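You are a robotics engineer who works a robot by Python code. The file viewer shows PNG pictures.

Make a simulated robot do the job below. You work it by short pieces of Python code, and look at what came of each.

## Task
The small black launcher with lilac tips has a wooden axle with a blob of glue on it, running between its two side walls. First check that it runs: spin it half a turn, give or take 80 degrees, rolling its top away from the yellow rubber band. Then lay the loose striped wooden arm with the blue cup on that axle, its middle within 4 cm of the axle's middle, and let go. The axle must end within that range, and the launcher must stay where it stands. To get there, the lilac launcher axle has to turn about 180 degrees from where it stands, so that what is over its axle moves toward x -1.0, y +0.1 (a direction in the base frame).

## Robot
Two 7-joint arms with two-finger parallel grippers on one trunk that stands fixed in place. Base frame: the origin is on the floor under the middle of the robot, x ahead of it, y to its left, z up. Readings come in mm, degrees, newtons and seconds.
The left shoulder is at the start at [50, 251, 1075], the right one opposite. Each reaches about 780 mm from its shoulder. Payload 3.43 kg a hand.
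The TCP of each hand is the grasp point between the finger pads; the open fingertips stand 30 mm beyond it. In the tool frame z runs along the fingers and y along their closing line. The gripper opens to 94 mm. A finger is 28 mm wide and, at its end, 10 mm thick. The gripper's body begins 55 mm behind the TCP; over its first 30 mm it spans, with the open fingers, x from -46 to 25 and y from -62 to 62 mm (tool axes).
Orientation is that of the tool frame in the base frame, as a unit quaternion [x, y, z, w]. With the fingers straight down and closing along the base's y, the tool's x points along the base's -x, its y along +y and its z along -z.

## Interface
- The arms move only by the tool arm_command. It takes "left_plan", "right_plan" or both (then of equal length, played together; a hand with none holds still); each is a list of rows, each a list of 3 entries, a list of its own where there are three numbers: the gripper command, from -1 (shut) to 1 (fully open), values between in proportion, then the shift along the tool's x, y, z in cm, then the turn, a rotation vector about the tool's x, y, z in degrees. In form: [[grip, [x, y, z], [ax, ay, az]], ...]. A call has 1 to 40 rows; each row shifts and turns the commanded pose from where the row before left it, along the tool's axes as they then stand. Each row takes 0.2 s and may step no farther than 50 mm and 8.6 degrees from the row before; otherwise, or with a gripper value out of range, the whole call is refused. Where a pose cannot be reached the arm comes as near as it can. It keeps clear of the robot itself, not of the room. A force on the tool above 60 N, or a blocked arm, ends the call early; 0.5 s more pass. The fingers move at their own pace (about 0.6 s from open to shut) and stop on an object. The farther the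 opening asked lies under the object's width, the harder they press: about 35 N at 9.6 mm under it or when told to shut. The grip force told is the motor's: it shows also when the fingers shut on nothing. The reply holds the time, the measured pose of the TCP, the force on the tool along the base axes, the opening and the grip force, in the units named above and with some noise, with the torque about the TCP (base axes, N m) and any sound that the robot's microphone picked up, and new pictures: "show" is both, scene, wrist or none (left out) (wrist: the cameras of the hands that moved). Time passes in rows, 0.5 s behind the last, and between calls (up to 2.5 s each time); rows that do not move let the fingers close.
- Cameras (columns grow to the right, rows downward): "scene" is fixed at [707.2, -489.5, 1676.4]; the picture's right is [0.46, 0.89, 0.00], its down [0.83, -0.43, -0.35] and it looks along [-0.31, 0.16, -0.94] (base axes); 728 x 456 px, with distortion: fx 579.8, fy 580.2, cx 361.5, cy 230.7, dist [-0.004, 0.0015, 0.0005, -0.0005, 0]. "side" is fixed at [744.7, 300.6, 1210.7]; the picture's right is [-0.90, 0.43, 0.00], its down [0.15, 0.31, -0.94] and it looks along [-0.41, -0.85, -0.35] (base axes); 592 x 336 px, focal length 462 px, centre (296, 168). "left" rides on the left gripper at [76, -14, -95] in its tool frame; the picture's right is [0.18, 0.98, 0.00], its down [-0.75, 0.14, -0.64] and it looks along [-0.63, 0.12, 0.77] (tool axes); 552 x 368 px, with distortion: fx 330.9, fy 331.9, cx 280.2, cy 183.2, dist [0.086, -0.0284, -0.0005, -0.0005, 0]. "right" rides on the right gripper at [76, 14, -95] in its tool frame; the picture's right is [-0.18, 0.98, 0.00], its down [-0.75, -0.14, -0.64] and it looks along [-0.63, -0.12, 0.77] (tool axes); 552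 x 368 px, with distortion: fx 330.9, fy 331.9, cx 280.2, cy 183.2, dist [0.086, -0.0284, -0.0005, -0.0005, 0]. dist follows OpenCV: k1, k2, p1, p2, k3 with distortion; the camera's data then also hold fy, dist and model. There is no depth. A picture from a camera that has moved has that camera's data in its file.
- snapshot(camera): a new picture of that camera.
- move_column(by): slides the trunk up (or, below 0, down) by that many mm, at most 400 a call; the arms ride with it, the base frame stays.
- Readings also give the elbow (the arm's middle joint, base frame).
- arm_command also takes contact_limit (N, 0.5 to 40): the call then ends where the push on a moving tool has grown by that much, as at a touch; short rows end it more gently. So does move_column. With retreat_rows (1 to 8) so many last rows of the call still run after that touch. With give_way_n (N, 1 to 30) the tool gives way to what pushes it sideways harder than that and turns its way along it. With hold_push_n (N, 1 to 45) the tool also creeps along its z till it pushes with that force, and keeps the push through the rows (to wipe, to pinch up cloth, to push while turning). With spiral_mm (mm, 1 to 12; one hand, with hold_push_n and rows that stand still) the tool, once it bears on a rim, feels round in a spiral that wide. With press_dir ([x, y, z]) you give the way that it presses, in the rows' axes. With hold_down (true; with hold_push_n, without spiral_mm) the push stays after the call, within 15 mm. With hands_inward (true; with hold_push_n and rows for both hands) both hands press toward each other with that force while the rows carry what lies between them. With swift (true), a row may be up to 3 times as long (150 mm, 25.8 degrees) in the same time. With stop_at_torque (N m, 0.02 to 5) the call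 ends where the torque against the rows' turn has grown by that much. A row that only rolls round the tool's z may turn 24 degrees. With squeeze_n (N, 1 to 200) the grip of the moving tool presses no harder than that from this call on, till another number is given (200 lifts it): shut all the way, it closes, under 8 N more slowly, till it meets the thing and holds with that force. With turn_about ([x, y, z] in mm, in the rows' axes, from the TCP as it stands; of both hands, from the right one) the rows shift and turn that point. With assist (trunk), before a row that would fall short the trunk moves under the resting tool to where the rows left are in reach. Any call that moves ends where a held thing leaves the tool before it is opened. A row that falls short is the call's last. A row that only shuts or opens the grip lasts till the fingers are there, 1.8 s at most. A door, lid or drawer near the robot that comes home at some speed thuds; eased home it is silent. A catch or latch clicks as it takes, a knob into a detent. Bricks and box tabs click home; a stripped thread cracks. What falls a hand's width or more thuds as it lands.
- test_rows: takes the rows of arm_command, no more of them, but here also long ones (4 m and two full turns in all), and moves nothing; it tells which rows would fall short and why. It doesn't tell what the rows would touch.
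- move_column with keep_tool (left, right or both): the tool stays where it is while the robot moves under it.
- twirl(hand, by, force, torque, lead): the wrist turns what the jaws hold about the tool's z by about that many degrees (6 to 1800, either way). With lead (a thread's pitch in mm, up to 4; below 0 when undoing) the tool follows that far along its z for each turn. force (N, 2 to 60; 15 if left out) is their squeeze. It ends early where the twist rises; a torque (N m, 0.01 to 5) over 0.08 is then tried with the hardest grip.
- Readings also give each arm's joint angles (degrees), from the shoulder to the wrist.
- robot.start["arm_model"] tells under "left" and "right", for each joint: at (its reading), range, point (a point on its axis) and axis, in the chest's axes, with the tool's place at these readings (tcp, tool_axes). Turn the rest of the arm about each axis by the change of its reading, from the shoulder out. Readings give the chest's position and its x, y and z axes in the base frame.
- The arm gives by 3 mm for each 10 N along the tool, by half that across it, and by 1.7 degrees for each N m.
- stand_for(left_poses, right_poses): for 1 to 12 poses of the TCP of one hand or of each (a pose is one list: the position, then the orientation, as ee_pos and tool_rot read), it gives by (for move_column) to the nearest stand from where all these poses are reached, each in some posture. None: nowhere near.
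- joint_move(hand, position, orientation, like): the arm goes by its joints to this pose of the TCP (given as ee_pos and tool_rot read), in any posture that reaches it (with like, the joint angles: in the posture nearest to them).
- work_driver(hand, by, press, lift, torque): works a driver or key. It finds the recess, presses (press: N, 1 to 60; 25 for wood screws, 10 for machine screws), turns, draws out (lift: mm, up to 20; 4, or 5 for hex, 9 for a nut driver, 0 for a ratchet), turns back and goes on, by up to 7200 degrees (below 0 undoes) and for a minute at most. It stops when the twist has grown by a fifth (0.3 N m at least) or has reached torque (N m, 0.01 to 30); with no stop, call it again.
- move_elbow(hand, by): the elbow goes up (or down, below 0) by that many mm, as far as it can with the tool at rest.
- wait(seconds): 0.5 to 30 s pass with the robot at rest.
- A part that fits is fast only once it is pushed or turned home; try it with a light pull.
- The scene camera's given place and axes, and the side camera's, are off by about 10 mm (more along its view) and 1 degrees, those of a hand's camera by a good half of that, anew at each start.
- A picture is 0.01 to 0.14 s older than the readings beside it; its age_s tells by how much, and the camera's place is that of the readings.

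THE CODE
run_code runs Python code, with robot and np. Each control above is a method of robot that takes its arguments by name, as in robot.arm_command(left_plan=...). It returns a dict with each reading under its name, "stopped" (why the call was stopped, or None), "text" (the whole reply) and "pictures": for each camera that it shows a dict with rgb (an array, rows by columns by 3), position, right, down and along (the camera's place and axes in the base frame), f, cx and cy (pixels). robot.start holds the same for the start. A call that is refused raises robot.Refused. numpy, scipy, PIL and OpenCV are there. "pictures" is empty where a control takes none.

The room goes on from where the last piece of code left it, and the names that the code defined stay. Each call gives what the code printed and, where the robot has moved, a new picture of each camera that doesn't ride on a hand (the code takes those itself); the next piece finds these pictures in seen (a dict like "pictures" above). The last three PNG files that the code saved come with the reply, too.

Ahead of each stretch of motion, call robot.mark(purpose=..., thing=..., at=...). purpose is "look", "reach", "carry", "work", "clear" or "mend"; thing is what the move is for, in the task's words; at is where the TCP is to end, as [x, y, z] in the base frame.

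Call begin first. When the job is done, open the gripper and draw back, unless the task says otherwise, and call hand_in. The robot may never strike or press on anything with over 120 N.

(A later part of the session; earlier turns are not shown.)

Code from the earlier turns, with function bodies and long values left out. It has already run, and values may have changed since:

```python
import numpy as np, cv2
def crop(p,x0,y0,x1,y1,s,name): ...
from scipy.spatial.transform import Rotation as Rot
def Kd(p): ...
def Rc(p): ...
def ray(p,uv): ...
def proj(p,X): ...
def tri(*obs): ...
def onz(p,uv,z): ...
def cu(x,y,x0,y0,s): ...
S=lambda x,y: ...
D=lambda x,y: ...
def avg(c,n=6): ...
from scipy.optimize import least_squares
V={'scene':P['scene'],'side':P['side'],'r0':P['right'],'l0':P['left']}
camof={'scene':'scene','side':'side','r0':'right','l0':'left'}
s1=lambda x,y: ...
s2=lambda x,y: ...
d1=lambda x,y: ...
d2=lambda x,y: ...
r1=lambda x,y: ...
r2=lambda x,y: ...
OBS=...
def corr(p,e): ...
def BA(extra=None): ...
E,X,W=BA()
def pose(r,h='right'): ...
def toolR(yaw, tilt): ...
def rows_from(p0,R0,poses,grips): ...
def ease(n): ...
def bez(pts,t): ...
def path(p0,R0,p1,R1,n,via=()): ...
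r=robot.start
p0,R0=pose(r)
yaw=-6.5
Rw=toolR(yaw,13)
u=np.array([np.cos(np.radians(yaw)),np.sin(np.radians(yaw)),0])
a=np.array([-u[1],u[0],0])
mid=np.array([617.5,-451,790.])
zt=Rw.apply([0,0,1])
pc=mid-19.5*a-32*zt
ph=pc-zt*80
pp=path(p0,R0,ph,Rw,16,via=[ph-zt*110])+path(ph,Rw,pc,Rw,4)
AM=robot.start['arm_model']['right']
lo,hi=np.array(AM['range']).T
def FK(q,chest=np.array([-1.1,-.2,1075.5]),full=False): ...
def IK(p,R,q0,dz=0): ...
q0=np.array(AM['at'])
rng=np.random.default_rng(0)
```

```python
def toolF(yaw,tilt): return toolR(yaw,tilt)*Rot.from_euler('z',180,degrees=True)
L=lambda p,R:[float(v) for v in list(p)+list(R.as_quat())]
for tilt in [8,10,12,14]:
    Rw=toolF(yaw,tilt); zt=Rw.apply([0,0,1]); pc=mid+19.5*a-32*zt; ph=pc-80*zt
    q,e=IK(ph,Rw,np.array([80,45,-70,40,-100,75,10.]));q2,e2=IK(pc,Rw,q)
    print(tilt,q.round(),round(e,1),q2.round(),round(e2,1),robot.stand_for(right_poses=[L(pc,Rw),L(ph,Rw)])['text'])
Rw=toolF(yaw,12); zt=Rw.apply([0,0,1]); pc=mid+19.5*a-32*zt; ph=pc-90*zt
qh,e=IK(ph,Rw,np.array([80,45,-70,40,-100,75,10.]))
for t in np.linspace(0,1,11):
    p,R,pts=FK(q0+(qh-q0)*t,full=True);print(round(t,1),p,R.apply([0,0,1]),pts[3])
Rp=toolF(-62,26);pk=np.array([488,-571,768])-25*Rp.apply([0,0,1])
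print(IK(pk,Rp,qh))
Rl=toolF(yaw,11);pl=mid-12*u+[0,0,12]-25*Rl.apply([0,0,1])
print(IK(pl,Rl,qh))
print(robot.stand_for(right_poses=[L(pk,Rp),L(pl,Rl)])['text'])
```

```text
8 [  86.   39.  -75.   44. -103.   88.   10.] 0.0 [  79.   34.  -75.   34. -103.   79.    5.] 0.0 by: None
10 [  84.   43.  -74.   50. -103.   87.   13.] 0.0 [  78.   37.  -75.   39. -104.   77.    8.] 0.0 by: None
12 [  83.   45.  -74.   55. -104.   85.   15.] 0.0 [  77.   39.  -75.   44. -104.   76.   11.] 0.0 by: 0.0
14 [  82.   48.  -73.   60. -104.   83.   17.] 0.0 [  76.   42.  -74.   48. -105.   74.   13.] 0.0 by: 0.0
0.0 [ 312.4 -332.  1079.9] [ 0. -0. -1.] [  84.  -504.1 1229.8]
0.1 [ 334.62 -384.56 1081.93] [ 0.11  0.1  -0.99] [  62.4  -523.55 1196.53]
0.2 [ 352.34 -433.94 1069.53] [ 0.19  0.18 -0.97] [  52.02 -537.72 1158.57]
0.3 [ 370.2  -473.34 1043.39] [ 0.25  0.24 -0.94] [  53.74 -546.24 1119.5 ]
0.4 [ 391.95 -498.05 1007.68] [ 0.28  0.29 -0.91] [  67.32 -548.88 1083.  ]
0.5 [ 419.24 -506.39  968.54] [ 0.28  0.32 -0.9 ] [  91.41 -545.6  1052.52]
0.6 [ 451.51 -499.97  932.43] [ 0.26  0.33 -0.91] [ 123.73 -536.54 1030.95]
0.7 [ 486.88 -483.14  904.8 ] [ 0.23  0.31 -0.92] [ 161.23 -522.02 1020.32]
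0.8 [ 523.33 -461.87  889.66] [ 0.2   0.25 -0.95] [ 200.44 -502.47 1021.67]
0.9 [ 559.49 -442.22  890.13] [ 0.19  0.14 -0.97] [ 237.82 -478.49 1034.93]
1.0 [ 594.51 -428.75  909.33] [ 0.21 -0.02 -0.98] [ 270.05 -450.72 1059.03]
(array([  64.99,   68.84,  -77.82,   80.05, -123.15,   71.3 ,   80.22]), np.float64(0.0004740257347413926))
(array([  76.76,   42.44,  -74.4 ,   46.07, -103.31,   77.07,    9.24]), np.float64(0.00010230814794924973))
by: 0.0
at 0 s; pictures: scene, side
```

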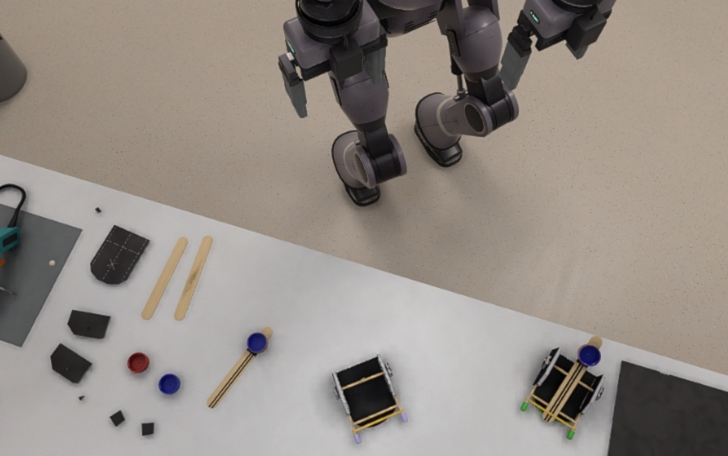

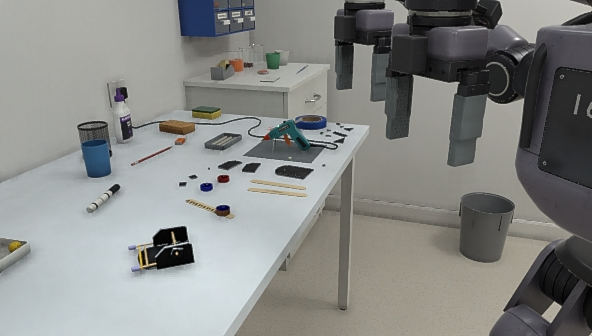

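```python
Rw=toolF(yaw,11); zt=Rw.apply([0,0,1]); pc=mid+19.5*a-32*zt; ph=pc-105*zt
qh,e=IK(ph,Rw,np.array([80,45,-70,40,-100,75,10.]))
robot.mark(purpose='reach',thing='wooden axle of the lilac launcher',at=[float(v) for v in pc])
r=robot.joint_move(hand='right',position=[float(v) for v in ph],orientation=[float(v) for v in Rw.as_quat()],like=[float(v) for v in qh])
print(r['text'],ph)
V['r1']=avg('right',4);camof['r1']='right'
crop(V['r1'],0,0,552,368,2,'a.png')
```

```text
t: 3.7
left_ee_pos: [396.1, -73.4, 1072.4]
left_tool_rot: [-0.001, 1.0, 0.0, 0.0]
left_contact_force: [0.2, -0.6, 0.6]
left_moment: [0.04, -0.01, 0.0]
left_gripper_width: 93.9
left_gripper_force: 0.1
left_joint angles: [113.0, -7.2, -81.9, 66.5, -70.6, 103.2, -102.3]
left_elbow: [314.6, 194.6, 1192.3]
right_ee_pos: [594.0, -428.5, 925.0]
right_tool_rot: [0.994, -0.057, 0.095, 0.007]
right_contact_force: [0.4, 0.5, 0.8]
right_moment: [-0.06, 0.0, -0.02]
right_gripper_width: 93.9
right_gripper_force: 0.1
right_joint angles: [85.9, 44.9, -72.5, 55.0, -103.9, 89.5, 14.9]
right_elbow: [273.1, -449.2, 1063.0]
trunk travel left (down, up): [-291.0, 141.0]
chest position: [0.5, 0.5, 1073.8]
chest axes: [[1.0, 0.0, 0.0], [0.0, 1.0, 0.0], [0.0, 0.0, 1.0]] [ 593.73 -428.67  924.48]
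at 4 s; pictures: scene, side, a.png
```

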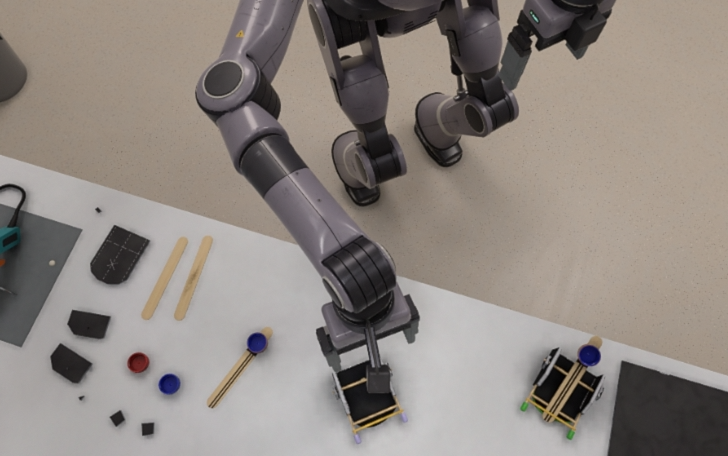

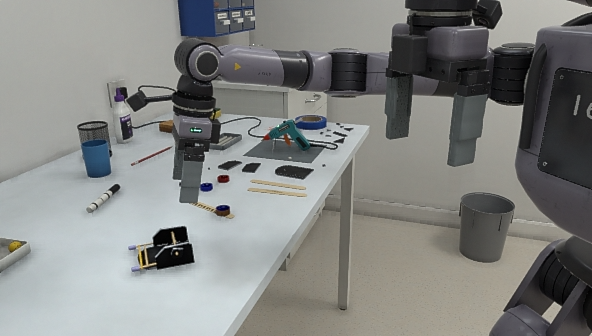

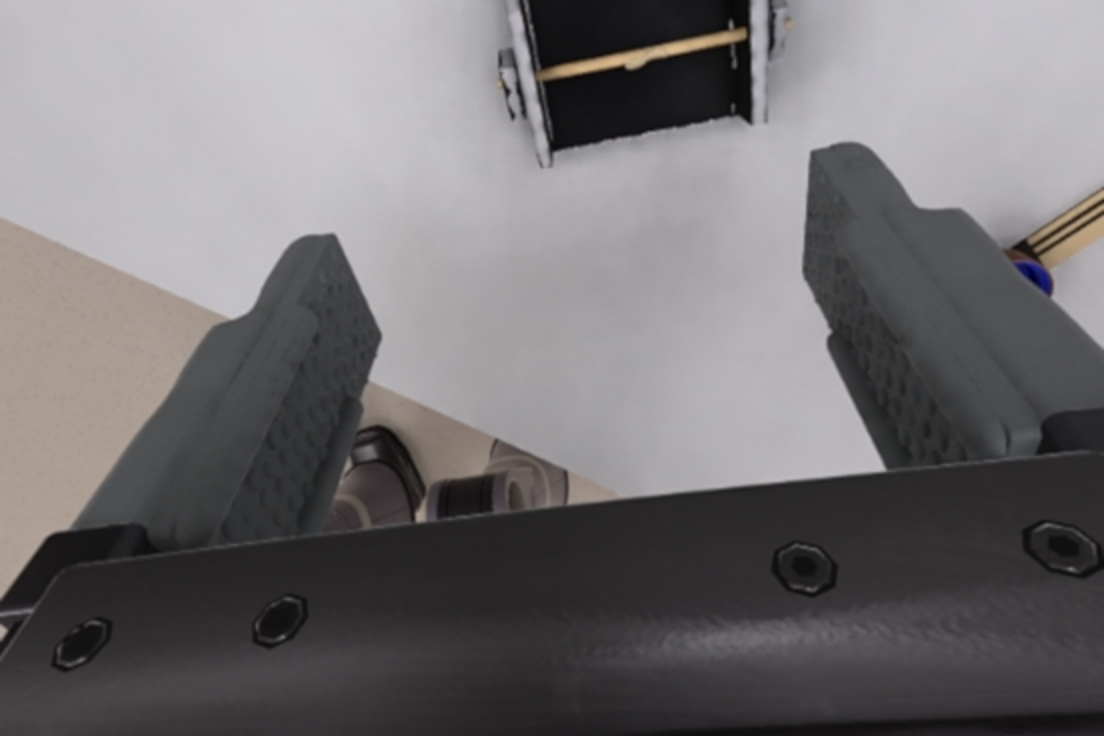

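```python
crop(V['r1'],240,0,410,95,7,'a.png')
crop(V['r1'],130,105,210,190,10,'b.png')
crop(V['r1'],385,60,465,150,10,'c.png')
p1,R1=pose(r)
for sy in (-47,47):
    for sx in (-14,14): print(sy,sx,proj(V['r1'],p1+R1.apply([sx,sy,30])))
print({k:v for k,v in V['r1'].items() if k!='rgb'})
```

```text
-47 -14 [[192.38 173.92]]
-47 14 [[168.92 123.04]]
47 -14 [[392.04 143.52]]
47 14 [[394.62  83.88]]
{'position': array([ 648.5, -447.5, 1033.9]), 'right': array([-0.29, -0.96, -0.03]), 'down': array([-0.84,  0.24,  0.49]), 'along': array([-0.46,  0.17, -0.87]), 'f': 330.9, 'cx': 280.2, 'cy': 183.2, 'fy': 331.9, 'dist': array([ 0.09, -0.03, -0.  , -0.  ,  0.  ]), 'model': 'radial', 'age_s': 0.023}
at 4 s; pictures: a.png, b.png, c.png
```

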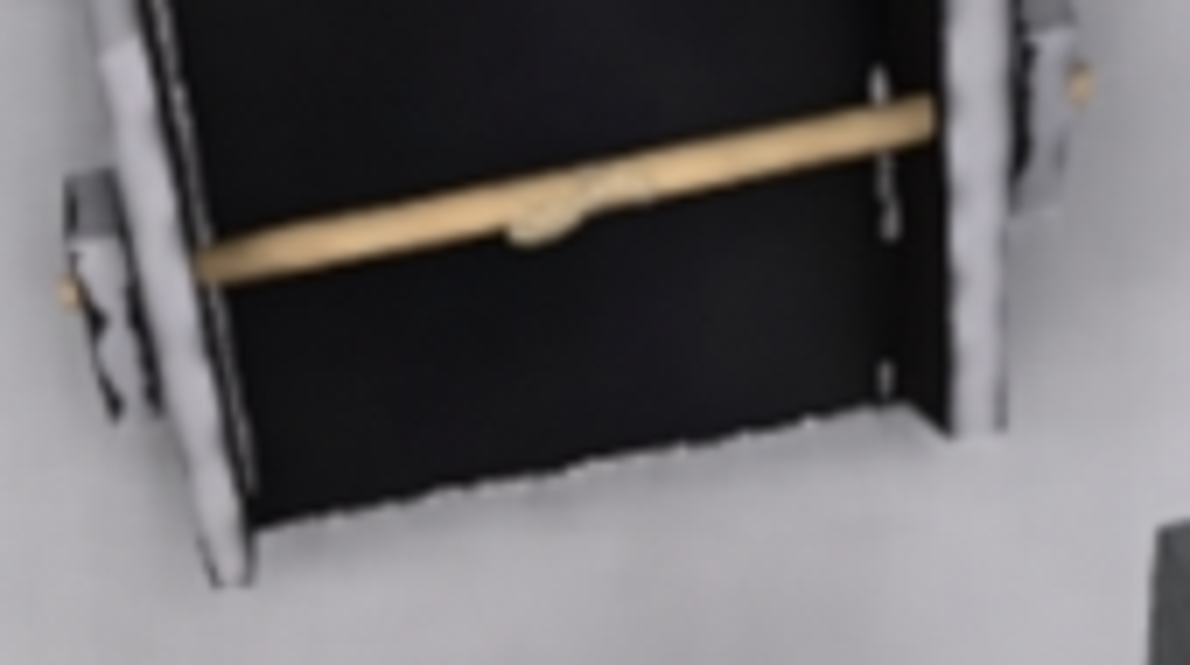

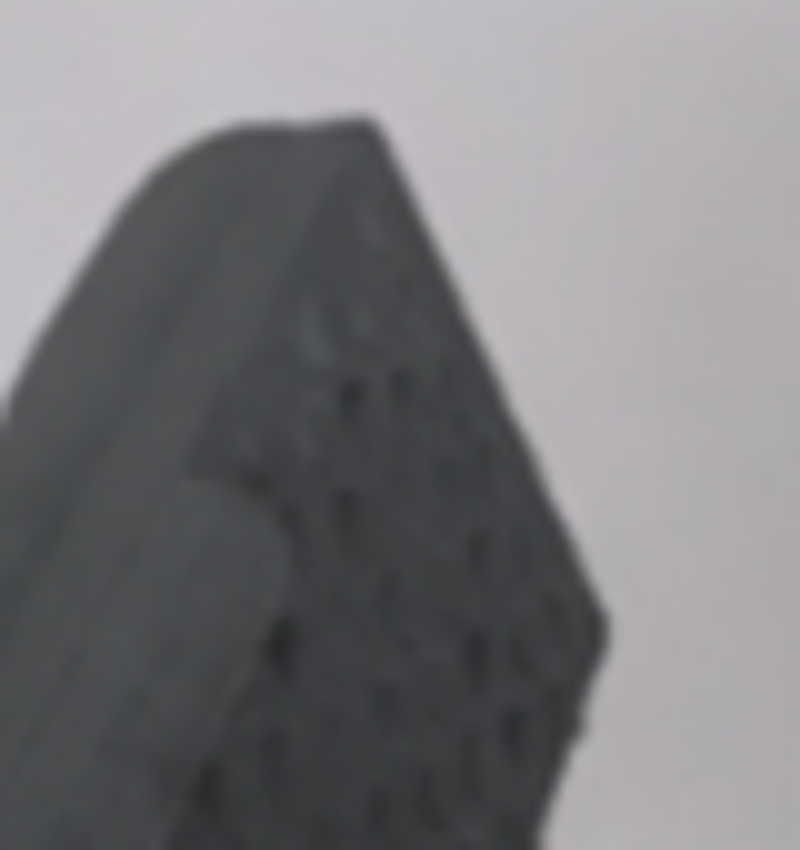

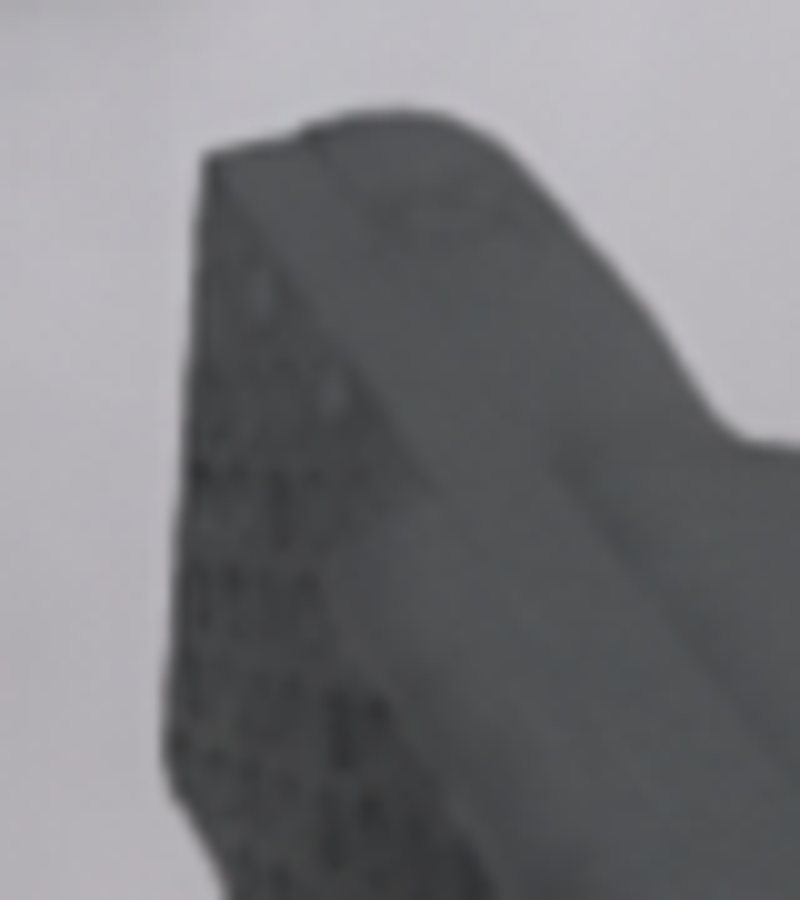

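```python
h1=lambda x,y:('r1',cu(x,y,240,0,7))
OBS['axL'].append(h1(62,293)); OBS['axRin'].append(h1(932,117))
OBS['axR']=[s1(183,416),h1(1090,85)]
OBS['axLin']=[s1(592,263),h1(200,267)]
OBS['barR']=[s1(340,672),d1(300,350)];OBS['barL']=[s1(705,520),d1(322,555)]
OBS['bandR']=[s1(355,730),d1(240,358)];OBS['bandL']=[s1(735,568),d1(265,572)]
OBS['wallLbb']=[h1(213,587),d1(795,522),r1(748,145)]
OBS['wallRbb']=[h1(1006,430),r1(175,175)]
ft={(-1,1):(167,116.3),(-1,-1):(190.4,167.5),(1,1):(405,75.2),(1,-1):(401,136)}
def tipsxy(W):
    out={}
    for k,uv in ft.items():
        o,v=ray(W['r1'],uv);o=R1.inv().apply(o-p1);v=R1.inv().apply(v);out[k]=o+v*(30-o[2])/v[2]
    return out
def flat(X,W):
    z=[X[n][2] for n in ['stickend','stickend2','armtip','armback','matc']]
    return [(v-np.mean(z))/.7 for v in z]+[(X['axL'][2]-X['axR'][2])/.3,(X['axLin'][2]-X['axR'][2])/.3,(X['axRin'][2]-X['axR'][2])/.3]
def ex(X,W):
    m=np.mean(list(tipsxy(W).values()),0);return flat(X,W)+[m[0]/1.0,m[1]/.5]
E,X,W=BA(flat);print(tipsxy(W))
E,X,W=BA(ex);print(tipsxy(W))
```

```text
scene [-1.7   1.63 -2.87  0.06  0.65  0.33]
side [ 0.46 -2.46  2.08  1.04 -0.4  -0.4 ]
right [-0.1   1.67  8.04  0.1   0.42  0.28]
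left [ 0.  0. -0. -0.  0. -0.]
tipR [ 690.15 -498.85  771.44] [2.31 1.88 6.09] [0.1, 0.1, 0.1]
tipL [ 695.26 -423.14  771.46] [2.27 1.57 5.92] [0.1, 0.3, 0.2]
axL [ 627.02 -408.57  789.93] [1.65 1.08 5.65] [0.4, 0.4, 0.2, 0.2]
axRin [ 617.63 -488.07  789.95] [1.68 1.6  5.67] [0.3, 0.7, 0.7, 0.2]
sq1 [ 533.41 -773.11  762.53] [2.41 3.99 6.84] [0.4, 0.2, 0.2]
sq2 [ 498.73 -808.    762.96] [2.5  4.35 6.93] [0.4, 0.2, 0.4]
blue [ 487.72 -719.96  766.26] [2.06 3.46 6.63] [0.0, 0.2, 0.1]
stickend [ 399.84 -673.97  761.37] [1.89 3.14 6.5 ] [0.3, 0.7, 0.3]
stickend2 [ 288.06 -575.09  761.64] [1.98 2.44 6.5 ] [0.1, 0.3, 0.1]
bit [ 444.39 -848.42  762.  ] [2.8  4.87 7.47] [0.1, 0.2]
glue [ 213.44 -825.91  762.72] [3.79 5.02 7.54] [0.0, 0.1]
matc [ 177.7  -762.69  761.51] [3.56 4.39 6.56] [0.2, 0.4]
armtip [ 547.65 -678.02  761.51] [2.09 3.16 6.51] [0.2, 0.3]
armback [ 478.26 -547.04  761.43] [1.49 2.15 6.45] [0.0, 0.1]
cup [ 492.67 -574.15  775.29] [1.63 2.31 6.34] [0.1, 0.1]
axR [ 615.93 -501.46  789.94] [1.7  1.77 5.66] [0.3, 0.1]
axLin [ 625.56 -421.6   789.94] [1.65 1.14 5.67] [0.3, 0.1]
barR [ 668.07 -496.13  771.37] [2.17 1.92 6.11] [0.1, 0.2]
barL [ 675.59 -423.03  771.94] [2.14 1.64 5.93] [0.1, 0.1]
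bandR [ 678.45 -498.26  771.3 ] [2.24 1.95 6.11] [0.1, 0.2]
bandL [ 685.49 -422.12  771.89] [2.21 1.67 5.93] [0.1, 0.1]
wallLbb [ 593.49 -410.8   765.49] [1.37 0.95 5.92] [0.5, 2.8, 0.5]
wallRbb [ 584.33 -495.15  765.71] [1.39 1.63 5.91] [0.3, 3.1]
{(-1, 1): array([ 13.  , -46.79,  30.  ]), (-1, -1): array([-13.29, -46.86,  30.  ]), (1, 1): array([12.93, 46.65, 30.  ]), (1, -1): array([-13.39,  46.6 ,  30.  ])}
scene [-1.73  1.64 -2.92  0.07  0.65  0.32]
side [ 0.42 -2.27  1.86  1.04 -0.4  -0.4 ]
right [-0.01  1.48  8.16  0.1   0.43  0.28]
left [-0.  0.  0. -0.  0.  0.]
tipR [ 690.24 -498.94  771.12] [1.67 1.35 3.96] [0.1, 0.1, 0.1]
tipL [ 695.36 -423.21  771.14] [1.64 1.13 3.78] [0.1, 0.3, 0.2]
axL [ 627.09 -408.62  789.62] [1.09 0.63 3.44] [0.4, 0.4, 0.2, 0.2]
axRin [ 617.69 -488.16  789.63] [1.13 1.13 3.45] [0.3, 0.7, 0.7, 0.2]
sq1 [ 533.41 -773.3   762.2 ] [1.92 3.21 4.65] [0.4, 0.2, 0.2]
sq2 [ 498.72 -808.2   762.64] [2.01 3.56 4.73] [0.4, 0.2, 0.4]
blue [ 487.71 -720.12  765.93] [1.64 2.82 4.37] [0.0, 0.1, 0.1]
stickend [ 399.81 -674.1   761.04] [1.54 2.66 4.11] [0.3, 0.7, 0.3]
stickend2 [ 287.99 -575.17  761.3 ] [1.71 2.23 4.09] [0.1, 0.3, 0.1]
bit [ 444.34 -848.64  761.66] [2.38 4.05 5.27] [0.1, 0.2]
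glue [ 213.31 -826.09  762.37] [3.3  4.42 5.33] [0.0, 0.1]
matc [ 177.57 -762.83  761.17] [3.03 3.95 4.18] [0.2, 0.4]
armtip [ 547.67 -678.18  761.17] [1.66 2.51 4.14] [0.2, 0.3]
armback [ 478.26 -547.14  761.09] [1.22 1.81 4.08] [0.0, 0.1]
cup [ 492.67 -574.25  774.97] [1.3  1.93 4.16] [0.1, 0.1]
axR [ 615.99 -501.55  789.62] [1.15 1.3  3.44] [0.3, 0.1]
axLin [ 625.64 -421.66  789.62] [1.09 0.65 3.46] [0.3, 0.1]
barR [ 668.15 -496.23  771.05] [1.58 1.44 3.99] [0.1, 0.2]
barL [ 675.68 -423.09  771.62] [1.55 1.26 3.83] [0.1, 0.1]
bandR [ 678.54 -498.36  770.98] [1.63 1.46 4.01] [0.1, 0.2]
bandL [ 685.58 -422.18  771.57] [1.59 1.28 3.83] [0.1, 0.1]
wallLbb [ 593.55 -410.84  765.17] [0.93 0.61 3.7 ] [0.5, 2.8, 0.5]
wallRbb [ 584.38 -495.23  765.39] [0.99 1.27 3.65] [0.3, 3.2]
{(-1, 1): array([ 13.16, -46.61,  30.  ]), (-1, -1): array([-13.1, -46.7,  30. ]), (1, 1): array([13.07, 46.67, 30.  ]), (1, -1): array([-13.2,  46.6,  30. ])}
at 4 s; pictures: none, as the robot has not moved
```

```python
del OBS['wallLbb'],OBS['wallRbb']
def ex(X,W):
    t=np.array(list(tipsxy(W).values()));m=t.mean(0);return flat(X,W)+[m[0]/1.0,m[1]/.5,(np.abs(t[:,1]).mean()-46.95)/.4]
E,X,W=BA(ex)
mid=(X['axL']+X['axR']+X['axLin']+X['axRin'])/4
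a=X['axL']-X['axR'];a[2]=0;a/=np.linalg.norm(a);u=np.array([a[1],-a[0],0]);yaw=np.degrees(np.arctan2(u[1],u[0]))
B=np.array([u,a,[0,0,1]]);loc=lambda p:B@(p-mid)
print(mid,yaw)
for n in ['axLin','axRin','barR','barL','bandR','bandL','tipR','tipL']:print(n,loc(X[n]))
for n,xy in [('blobL',(505,230)),('blobR',(657,185)),('blob peak',(535,248))]: print(n,loc(onz(W['r1'],h1(*xy)[1],mid[2]+1)))
for xy in [(143,50),(198,330),(945,50),(950,250)]: print('wall top',loc(onz(W['r1'],h1(*xy)[1],mid[2]+12)))
from scipy.ndimage import map_coordinates
def prof(p,s0,s1_):
    out=[]
    for s in np.arange(s0,s1_,1.):
        c=mid+a*s;v=c-p['position'];n=np.cross(a,v);n/=np.linalg.norm(n)
        ts=np.arange(-5,5.01,.05);uv=proj(p,c+np.outer(ts,n))
        out.append(map_coordinates(p['rgb'][...,0],uv[:,::-1].T,order=1))
    return ts,np.mean(out,0)
for rg in [(10,28),(-28,-10)]:
    ts,v=prof(W['r1'],*rg);print(v[::10].round())
    for fr in (.3,.5):
        m=ts[v>v.min()+fr*(v.max()-v.min())];print(fr,m[0],m[-1],m[-1]-m[0])
# wall outline from the side camera
for xy in [(590,452),(885,385),(487,562),(955,625),(510,715)]:
    o,v=ray(W['side'],cu(*xy,115,210,12));t=(37-(o-mid)@a)/(v@a);print('wall',loc(o+v*t))
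```

```text
scene [-2.79  1.03 -4.67  0.12  0.6   0.37]
side [ 0.04 -0.94  0.63  1.04 -0.42 -0.47]
right [-0.3   1.69  7.14  0.05  0.37  0.21]
left [-0. -0.  0.  0.  0.  0.]
tipR [ 691.06 -499.24  769.83] [1.37 1.23 3.29] [0.1, 0.2, 0.2]
tipL [ 696.2  -423.23  769.93] [1.3  1.1  3.15] [0.1, 0.3, 0.3]
axL [ 627.51 -408.59  788.57] [0.81 0.61 2.73] [0.5, 0.2, 0.1, 0.1]
axRin [ 617.98 -488.73  788.58] [0.88 0.9  2.75] [0.4, 0.5, 0.4, 0.0]
sq1 [ 533.75 -774.68  760.43] [1.86 2.71 3.94] [0.4, 0.2, 0.2]
sq2 [ 498.93 -809.74  760.79] [1.96 3.03 4.02] [0.4, 0.2, 0.4]
blue [ 487.9  -721.34  764.19] [1.61 2.37 3.69] [0.0, 0.1, 0.1]
stickend [ 399.71 -675.25  759.16] [1.46 2.28 3.5 ] [0.3, 0.7, 0.3]
stickend2 [ 287.44 -576.04  759.37] [1.41 2.02 3.5 ] [0.1, 0.3, 0.1]
bit [ 444.39 -850.33  759.77] [2.32 3.51 4.6 ] [0.1, 0.1]
glue [ 212.55 -827.83  760.15] [3.01 3.95 4.74] [0.0, 0.1]
matc [ 176.86 -764.25  759.24] [2.65 3.52 3.57] [0.2, 0.4]
armtip [ 547.98 -679.31  759.3 ] [1.61 2.09 3.52] [0.2, 0.3]
armback [ 478.35 -547.83  759.21] [1.21 1.63 3.47] [0.1, 0.1]
cup [ 492.81 -575.02  773.21] [1.28 1.7  3.54] [0.0, 0.1]
axR [ 616.21 -502.28  788.57] [0.91 1.05 2.74] [0.1, 0.0]
axLin [ 625.98 -421.75  788.57] [0.83 0.61 2.75] [0.3, 0.1]
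barR [ 668.86 -496.62  769.58] [1.32 1.31 3.37] [0.1, 0.1]
barL [ 676.42 -423.22  770.2 ] [1.27 1.23 3.23] [0.2, 0.2]
bandR [ 679.27 -498.75  769.53] [1.36 1.32 3.38] [0.1, 0.1]
bandL [ 686.35 -422.3   770.18] [1.28 1.24 3.23] [0.0, 0.0]
[ 621.92 -455.34  788.57] -6.87729279366253
axLin [ 0.   33.83 -0.  ]
axRin [  0.09 -33.62   0.01]
barR [ 51.54 -35.36 -18.99]
barL [ 50.26  38.41 -18.38]
bandR [ 62.14 -36.23 -19.04]
bandL [ 60.01  40.51 -18.4 ]
tipR [ 73.9  -35.31 -18.74]
tipL [ 69.9   40.77 -18.65]
blobL [-1.84  5.17  1.  ]
blobR [-0.68 -8.92  1.  ]
blob peak [-3.8   2.62  1.  ]
wall top [18.1  34.28 12.  ]
wall top [-4.   33.88 12.  ]
wall top [  5.87 -32.53  12.  ]
wall top [ -9.44 -32.59  12.  ]
[ 18.  18.  18.  18.  18.  30.  72. 129. 170. 190. 200. 199. 182. 135.
  73.  28.  16.  16.  16.  16.  16.]
0.3 -2.0000000000000107 1.9999999999999751 3.999999999999986
0.5 -1.650000000000012 1.6999999999999762 3.349999999999988
[ 23.  23.  24.  23.  24.  38.  81. 136. 174. 193. 201. 197. 174. 121.
  60.  25.  20.  20.  20.  21.  21.]
0.3 -2.0500000000000105 1.8499999999999757 3.899999999999986
0.5 -1.7000000000000117 1.5499999999999767 3.2499999999999885
wall [19.26 37.    9.66]
wall [-22.6   37.    12.34]
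wall [35.15 37.   -5.23]
wall [-29.12  37.   -29.71]
wall [ 34.81  37.   -31.03]
at 4 s; pictures: none, as the robot has not moved
```

```python
def short(r):
    print(r['stopped'],{k[6:]:r[k] for k in r if k.startswith('right_')},r['t'])
    print([l for l in r['text'].split('\n') if not l.startswith(('left_','right_','chest ax','trunk','t:'))])
F=lambda v:[float(x) for x in v]
Rw=toolF(yaw,11); zt=Rw.apply([0,0,1]); xt=Rw.apply([1,0,0])
pc=mid+19.5*a-32*zt+3*xt
pn=pc-12*zt
rows=rows_from(p1,R1,path(p1,R1,pn,Rw,10),[.5,0,-.5]+[-1]*7)
print(robot.test_rows(right_plan=rows)['text'])
robot.mark(purpose='reach',thing='wooden axle of the lilac launcher',at=F(pc))
# first half of the way slowly enough for the fingers to be shut before they reach the walls
ts=[.04,.12,.22,.33,.44,.55,.65,.74,.82,.89,.95,.985,1]
d=(R1.inv()*Rw).as_rotvec()
rows=rows_from(p1,R1,[(p1+(pn-p1)*t,R1*Rot.from_rotvec(d*t)) for t in ts],[-1]*13)
r=robot.arm_command(right_plan=rows);short(r);print(pn)
V['r2']=avg('right',4);camof['r2']='right';p2,R2=pose(r)
crop(V['r2'],0,0,552,368,2,'a.png');crop(V['r2'],190,0,510,160,4,'b.png')
sd=avg('side',4);crop(sd,115,190,215,285,10,'c.png')
```

```text
every row is in reach
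None {'ee_pos': [618.4, -434.2, 831.8], 'tool_rot': [0.994, -0.057, 0.093, 0.004], 'contact_force': [-1.0, 0.4, -0.1], 'moment': [-0.05, 0.01, -0.01], 'gripper_width': 0.0, 'gripper_force': 26.1, 'joint angles': [78.4, 37.1, -73.4, 39.1, -104.4, 78.0, 7.6], 'elbow': [296.6, -414.8, 1030.9]} 6.4
["right joints allow a turn about the tool's z of: [160.0, -180.0]", 'chest position: [0.6, 0.5, 1073.8]']
[ 618.84 -435.33  832.34]
at 6 s; pictures: scene, side, a.png, b.png, c.png
```

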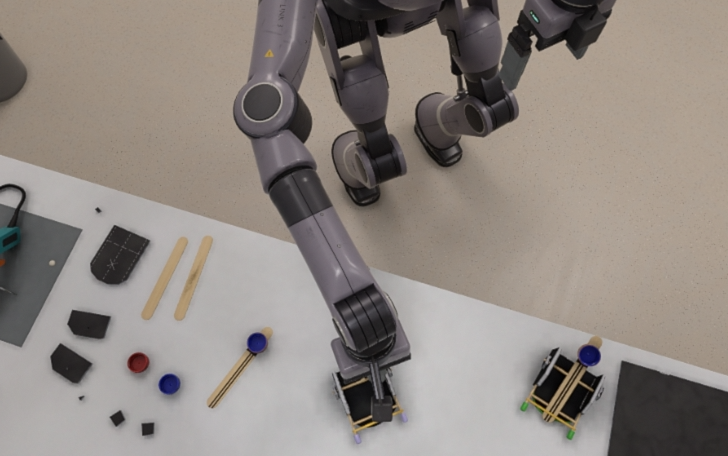

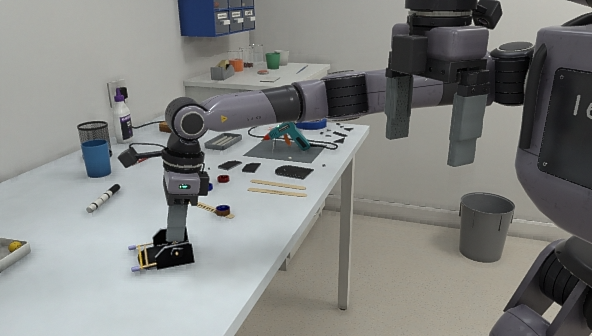

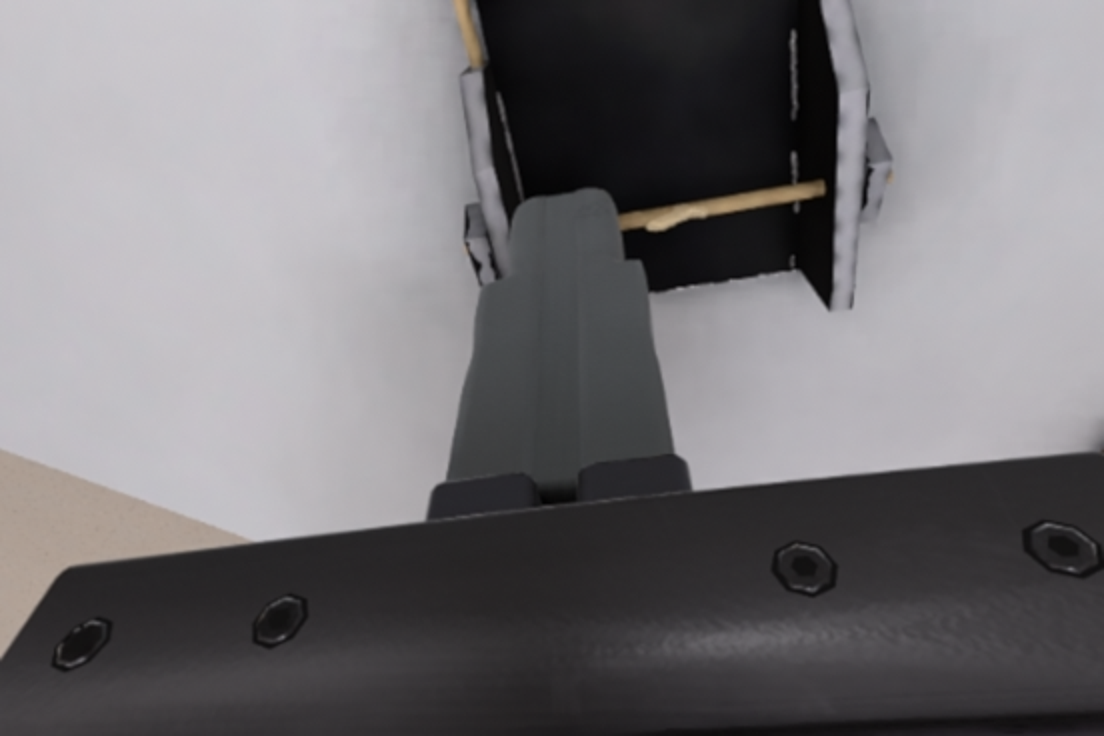

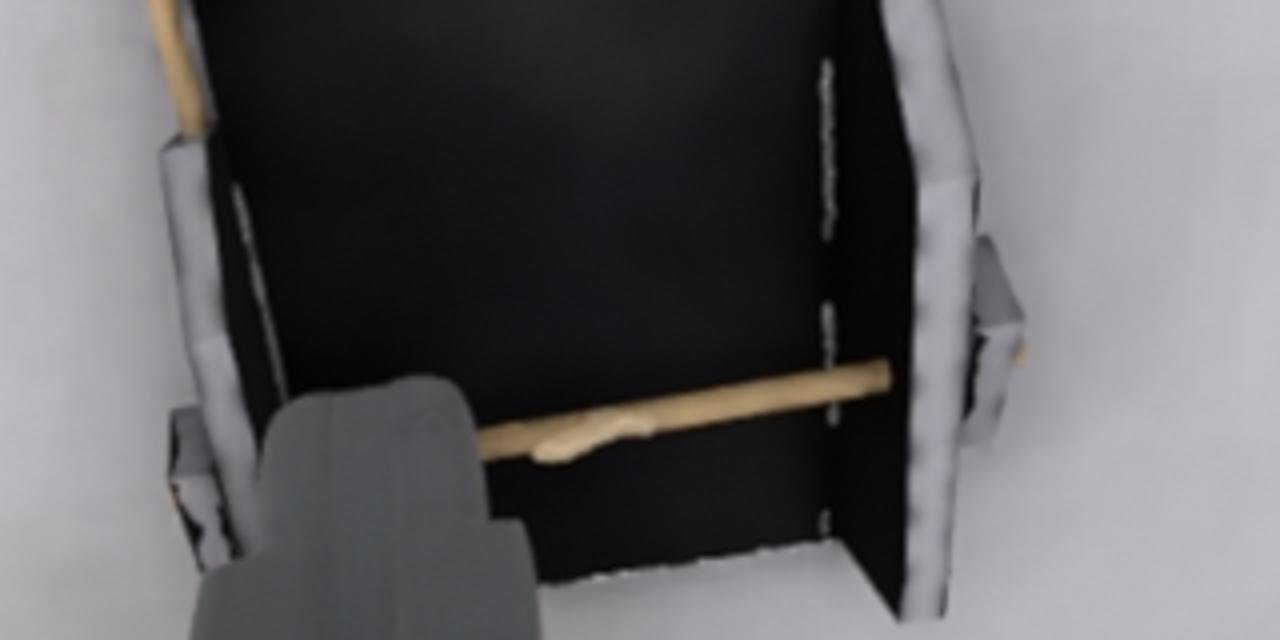

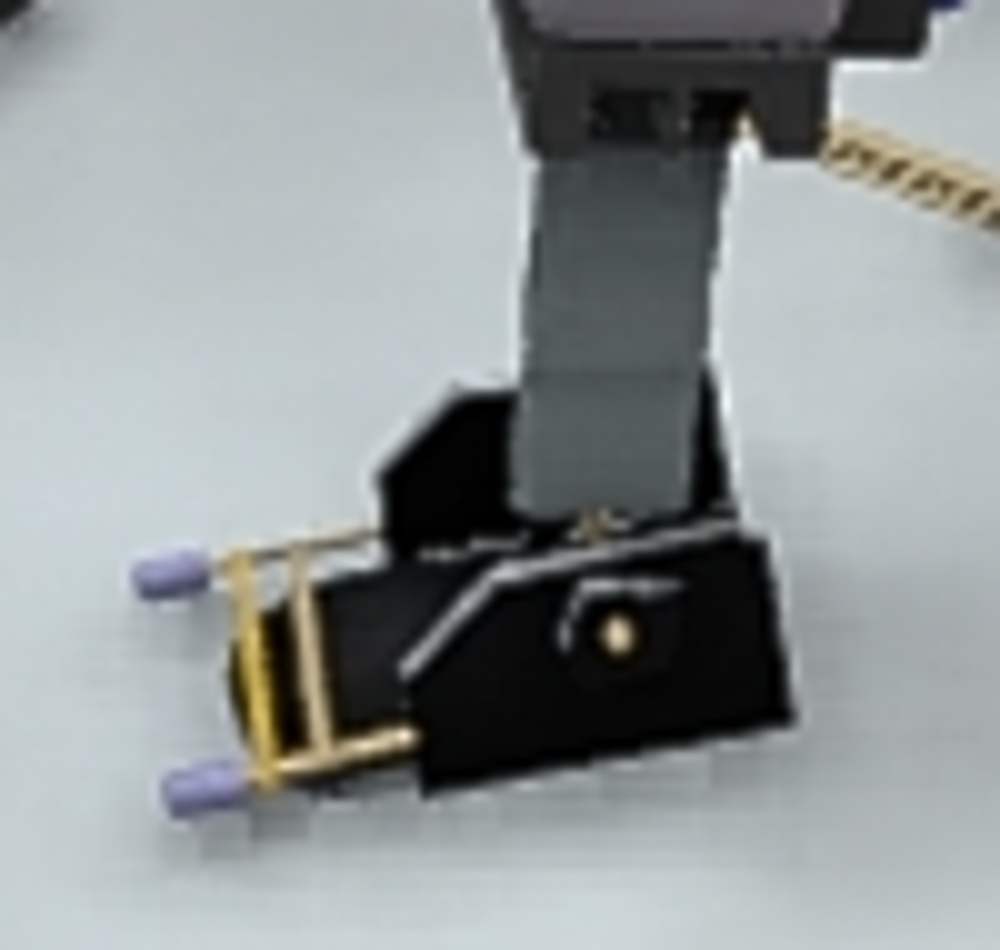

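```python
h2=lambda x,y:('r2',cu(x,y,190,0,4))
Wr2=corr(V['r2'],E['right'])
print((proj(Wr2,[X['axRin'],X['axR'],X['axL']])+.5-[190,0])*4)
OBS['axRin'].append(h2(890,374));OBS['axR'].append(h2(1029,354));OBS['axL'].append(h2(170,498))
E,X,W=BA(ex)
mid=(X['axL']+X['axR']+X['axLin']+X['axRin'])/4;print(mid)
for sx in(-14,14):
    for sy in (-10,10): print(sx,sy,loc(p2+R2.apply([sx,sy,30])))
for n,xy in [('blobL',(530,452)),('blobR',(655,425))]: print(n,loc(onz(W['r2'],h2(*xy)[1],mid[2]+1)))
for xy in [(226,337),(255,450),(918,185)]: print('wall top',loc(onz(W['r2'],h2(*xy)[1],mid[2]+10)))
for xy in [(264,440),(470,410)]:
    o,v=ray(W['r2'],h2(*xy)[1]);o=R2.inv().apply(o-p2);v=R2.inv().apply(v);print(o+v*(11-o[0])/v[0])
```

```text
[[ 886.13  394.39]
 [1022.35  372.24]
 [ 168.44  512.49]]
scene [-4.56  0.98 -4.79  0.17  0.54  0.42]
side [-0.29 -0.29 -0.9   1.23 -0.48 -0.34]
right [-0.61  3.09  7.89 -0.42  0.33 -0.04]
left [ 0.  0. -0.  0.  0. -0.]
tipR [ 691.27 -500.19  764.15] [1.22 1.13 1.76] [0.1, 0.1, 0.1]
tipL [ 696.45 -423.73  764.68] [1.21 1.07 1.72] [0.1, 0.3, 0.2]
axL [ 627.68 -408.18  783.94] [0.74 0.52 1.24] [1.1, 0.2, 0.3, 0.1, 0.4]
axRin [ 617.83 -490.09  783.87] [0.82 0.62 1.27] [0.7, 0.3, 0.6, 0.6, 0.5]
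sq1 [ 532.96 -777.64  753.4 ] [1.64 1.95 2.35] [0.4, 0.3, 0.2]
sq2 [ 497.88 -813.03  753.66] [1.72 2.17 2.41] [0.4, 0.2, 0.5]
blue [ 486.93 -723.78  757.71] [1.43 1.7  2.2 ] [0.1, 0.2, 0.1]
stickend [ 398.3  -677.3   753.21] [1.26 1.65 2.12] [0.3, 0.8, 0.3]
stickend2 [ 285.48 -577.63  753.5 ] [1.01 1.47 2.17] [0.2, 0.3, 0.1]
bit [ 443.04 -853.86  752.71] [2.08 2.61 3.3 ] [0.1, 0.1]
glue [ 209.9  -831.06  753.45] [2.66 3.09 3.64] [0.0, 0.1]
matc [ 174.33 -766.82  753.26] [2.31 2.67 2.23] [0.2, 0.4]
armtip [ 547.44 -681.37  753.31] [1.46 1.62 2.12] [0.2, 0.3]
armback [ 477.35 -549.19  753.32] [1.14 1.37 2.09] [0.1, 0.1]
cup [ 491.93 -576.49  767.54] [1.22 1.39 2.3 ] [0.0, 0.0]
axR [ 615.75 -504.14  783.92] [0.83 0.72 1.25] [0.7, 0.7, 0.6]
axLin [ 625.98 -421.78  783.92] [0.79 0.6  1.28] [0.2, 0.1]
barR [ 668.99 -497.54  764.13] [1.22 1.24 2.03] [0.1, 0.1]
barL [ 676.59 -423.72  765.07] [1.2  1.23 1.94] [0.2, 0.2]
bandR [ 679.46 -499.68  764.06] [1.24 1.26 2.04] [0.1, 0.1]
bandL [ 686.57 -422.79  765.05] [1.2  1.23 1.94] [0.0, 0.0]
[ 621.81 -456.05  783.91]
-14 -10 [-14.26  31.32  15.84]
-14 10 [-14.14  11.32  15.79]
14 -10 [13.26 31.46 21.03]
14 10 [13.37 11.46 20.98]
blobL [-1.15  5.46  1.  ]
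blobR [-0.5  -8.78  1.  ]
wall top [19.08 35.6  10.  ]
wall top [ 6.9  35.25 10.  ]
wall top [ 20.97 -33.69  10.  ]
[ 11.   -10.92  30.75]
[11.   10.1  29.34]
at 6 s; pictures: none, as the robot has not moved
```

```python
pc=mid+19.8*a-32*zt+3*xt
dl=R2.inv().apply(pc-p2);print(dl)
robot.mark(purpose='reach',thing='wooden axle of the lilac launcher',at=F(pc))
rows=[[-1,[float(dl[0])/40,float(dl[1])/40,.27],[0,0,0]]]*4+[[-1,[0,0,.06],[0,0,0]]]*16
r=robot.arm_command(right_plan=rows,contact_limit=2.0);short(r)
p3,R3=pose(r);print(loc(p3+R3.apply([0,0,30])),R3.inv().apply(mid-p3))
V['r3']=avg('right',4);camof['r3']='right'
crop(V['r3'],190,0,510,190,4,'b.png')
sd=avg('side',4);crop(sd,115,190,215,285,10,'c.png')
```

```text
[-0.16  1.54 16.15]
stopped in row 8 (right hand): the force on the tool changed by as much as was asked; the commanded pose now lies on the row's line, as far along as the tool got {'ee_pos': [621.4, -436.8, 819.1], 'tool_rot': [0.994, -0.057, 0.094, 0.004], 'contact_force': [0.1, -0.7, -0.3], 'moment': [-0.03, 0.04, -0.02], 'gripper_width': 0.0, 'gripper_force': 26.2, 'joint angles': [77.6, 35.7, -73.4, 35.8, -104.2, 76.3, 5.8], 'elbow': [299.1, -408.6, 1027.2]} 8.6
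["right joints allow a turn about the tool's z of: [160.0, -180.0]", 'chest position: [0.5, 0.5, 1073.8]', "stopped in row 8 (right hand): the force on the tool changed by as much as was asked; the commanded pose now lies on the row's line, as far along as the tool got"]
[ 2.91 19.17  5.72] [-4.02 19.17 35.  ]
at 9 s; pictures: scene, side, b.png, c.png
```

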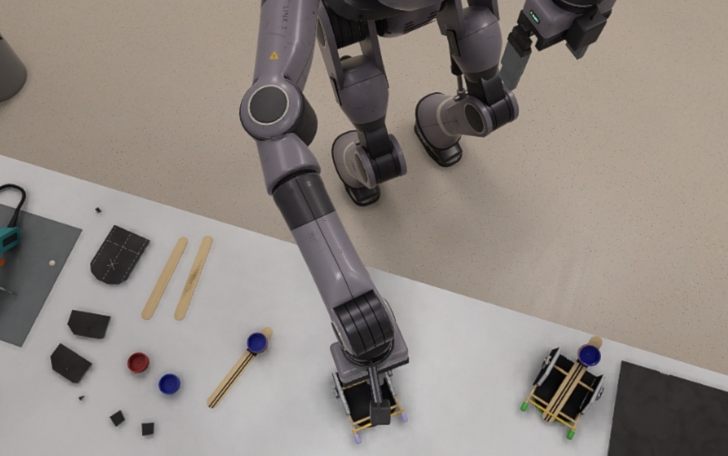

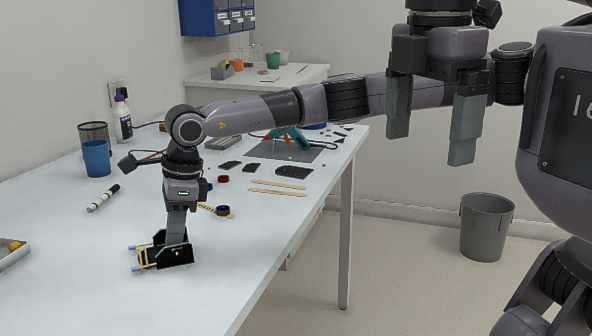

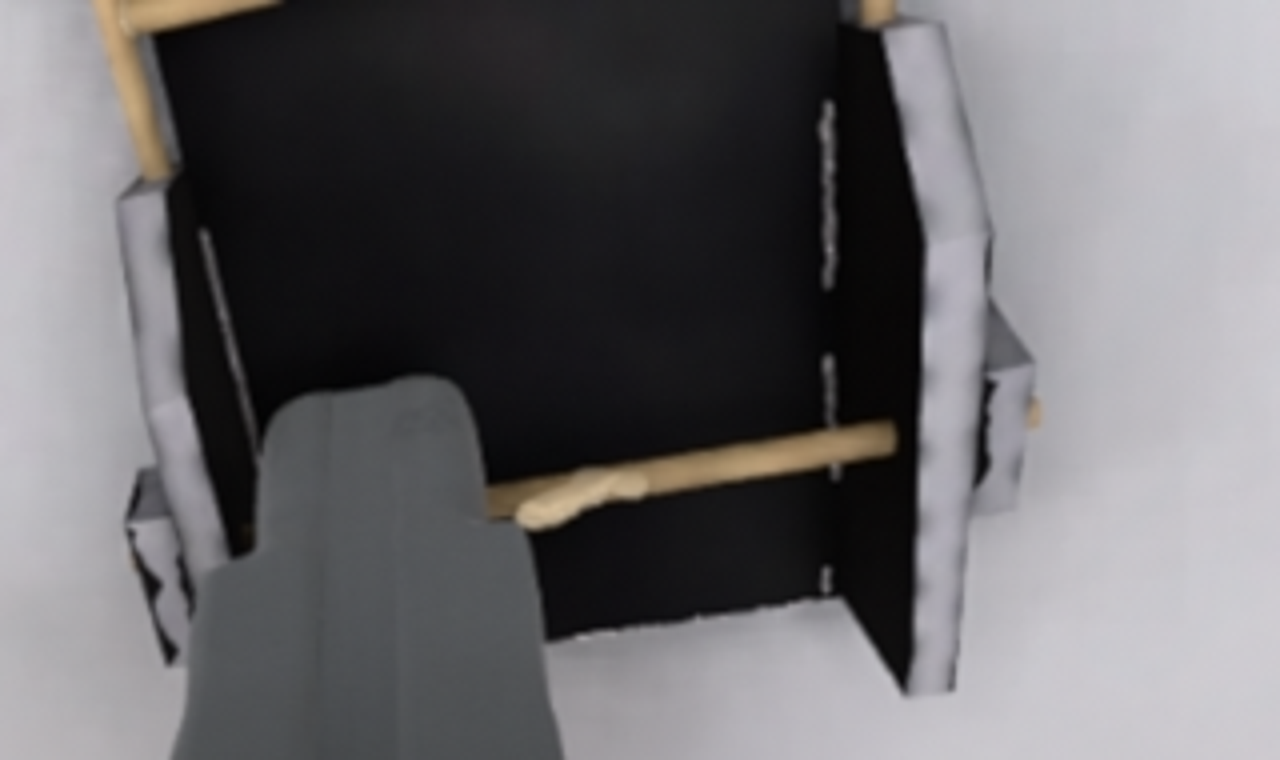

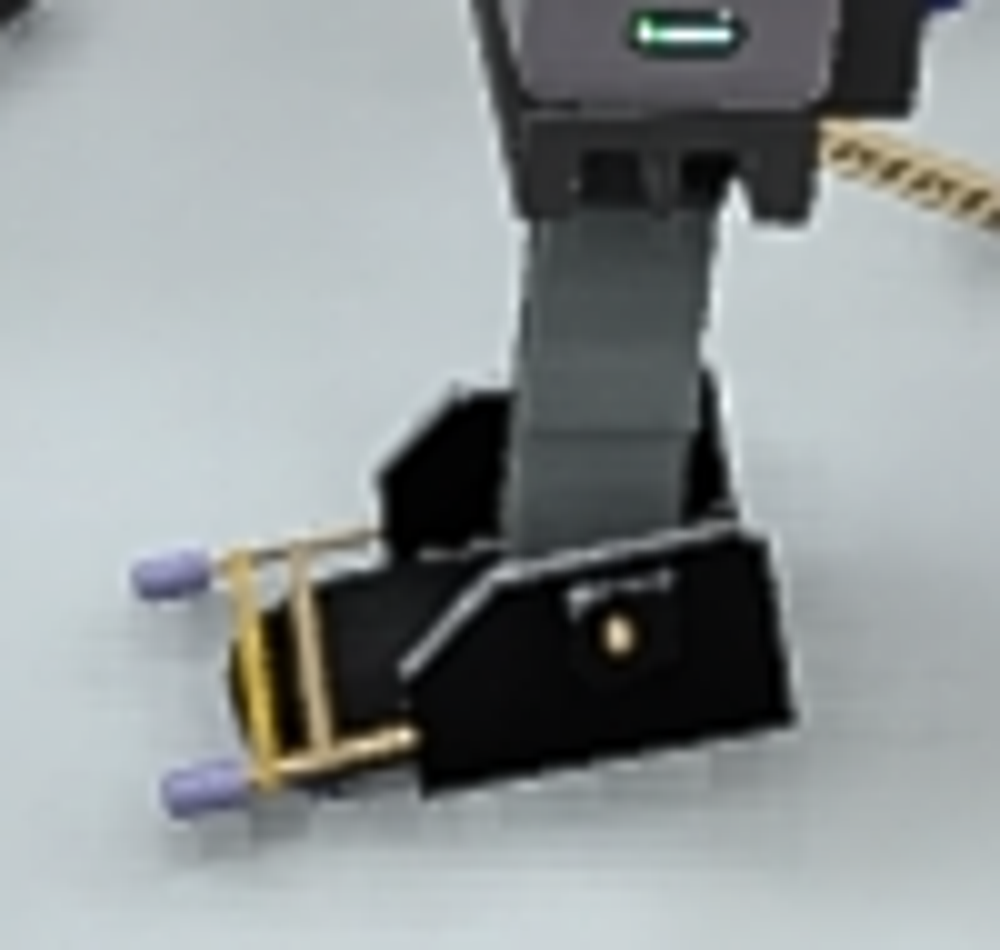

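```python
robot.mark(purpose='work',thing='wooden axle of the lilac launcher',at=F(p3-7*xt))
rows=[[-1,[0,0,0],[0,0,0]]]*2+[[-1,[-.07,0,0],[0,0,0]]]*10
r=robot.arm_command(right_plan=rows,hold_push_n=2.5);short(r)
p4,R4=pose(r);print(R3.inv().apply(p4-p3))
V['r4']=avg('right',4);camof['r4']='right'
crop(V['r4'],190,0,510,190,4,'b.png')
sd=avg('side',4);crop(sd,115,190,215,285,10,'c.png')
```

```text
None {'ee_pos': [614.6, -435.5, 818.3], 'tool_rot': [0.994, -0.057, 0.094, 0.004], 'contact_force': [0.5, -1.1, 1.7], 'moment': [-0.01, -0.01, 0.0], 'gripper_width': 0.0, 'gripper_force': 26.3, 'joint angles': [76.7, 38.1, -73.5, 40.6, -104.3, 76.5, 8.1], 'elbow': [290.8, -420.6, 1024.5]} 11.2
["right joints allow a turn about the tool's z of: [160.0, -180.0]", 'chest position: [0.3, 0.5, 1073.8]']
[-6.93 -0.51 -0.51]
at 11 s; pictures: scene, side, b.png, c.png
```

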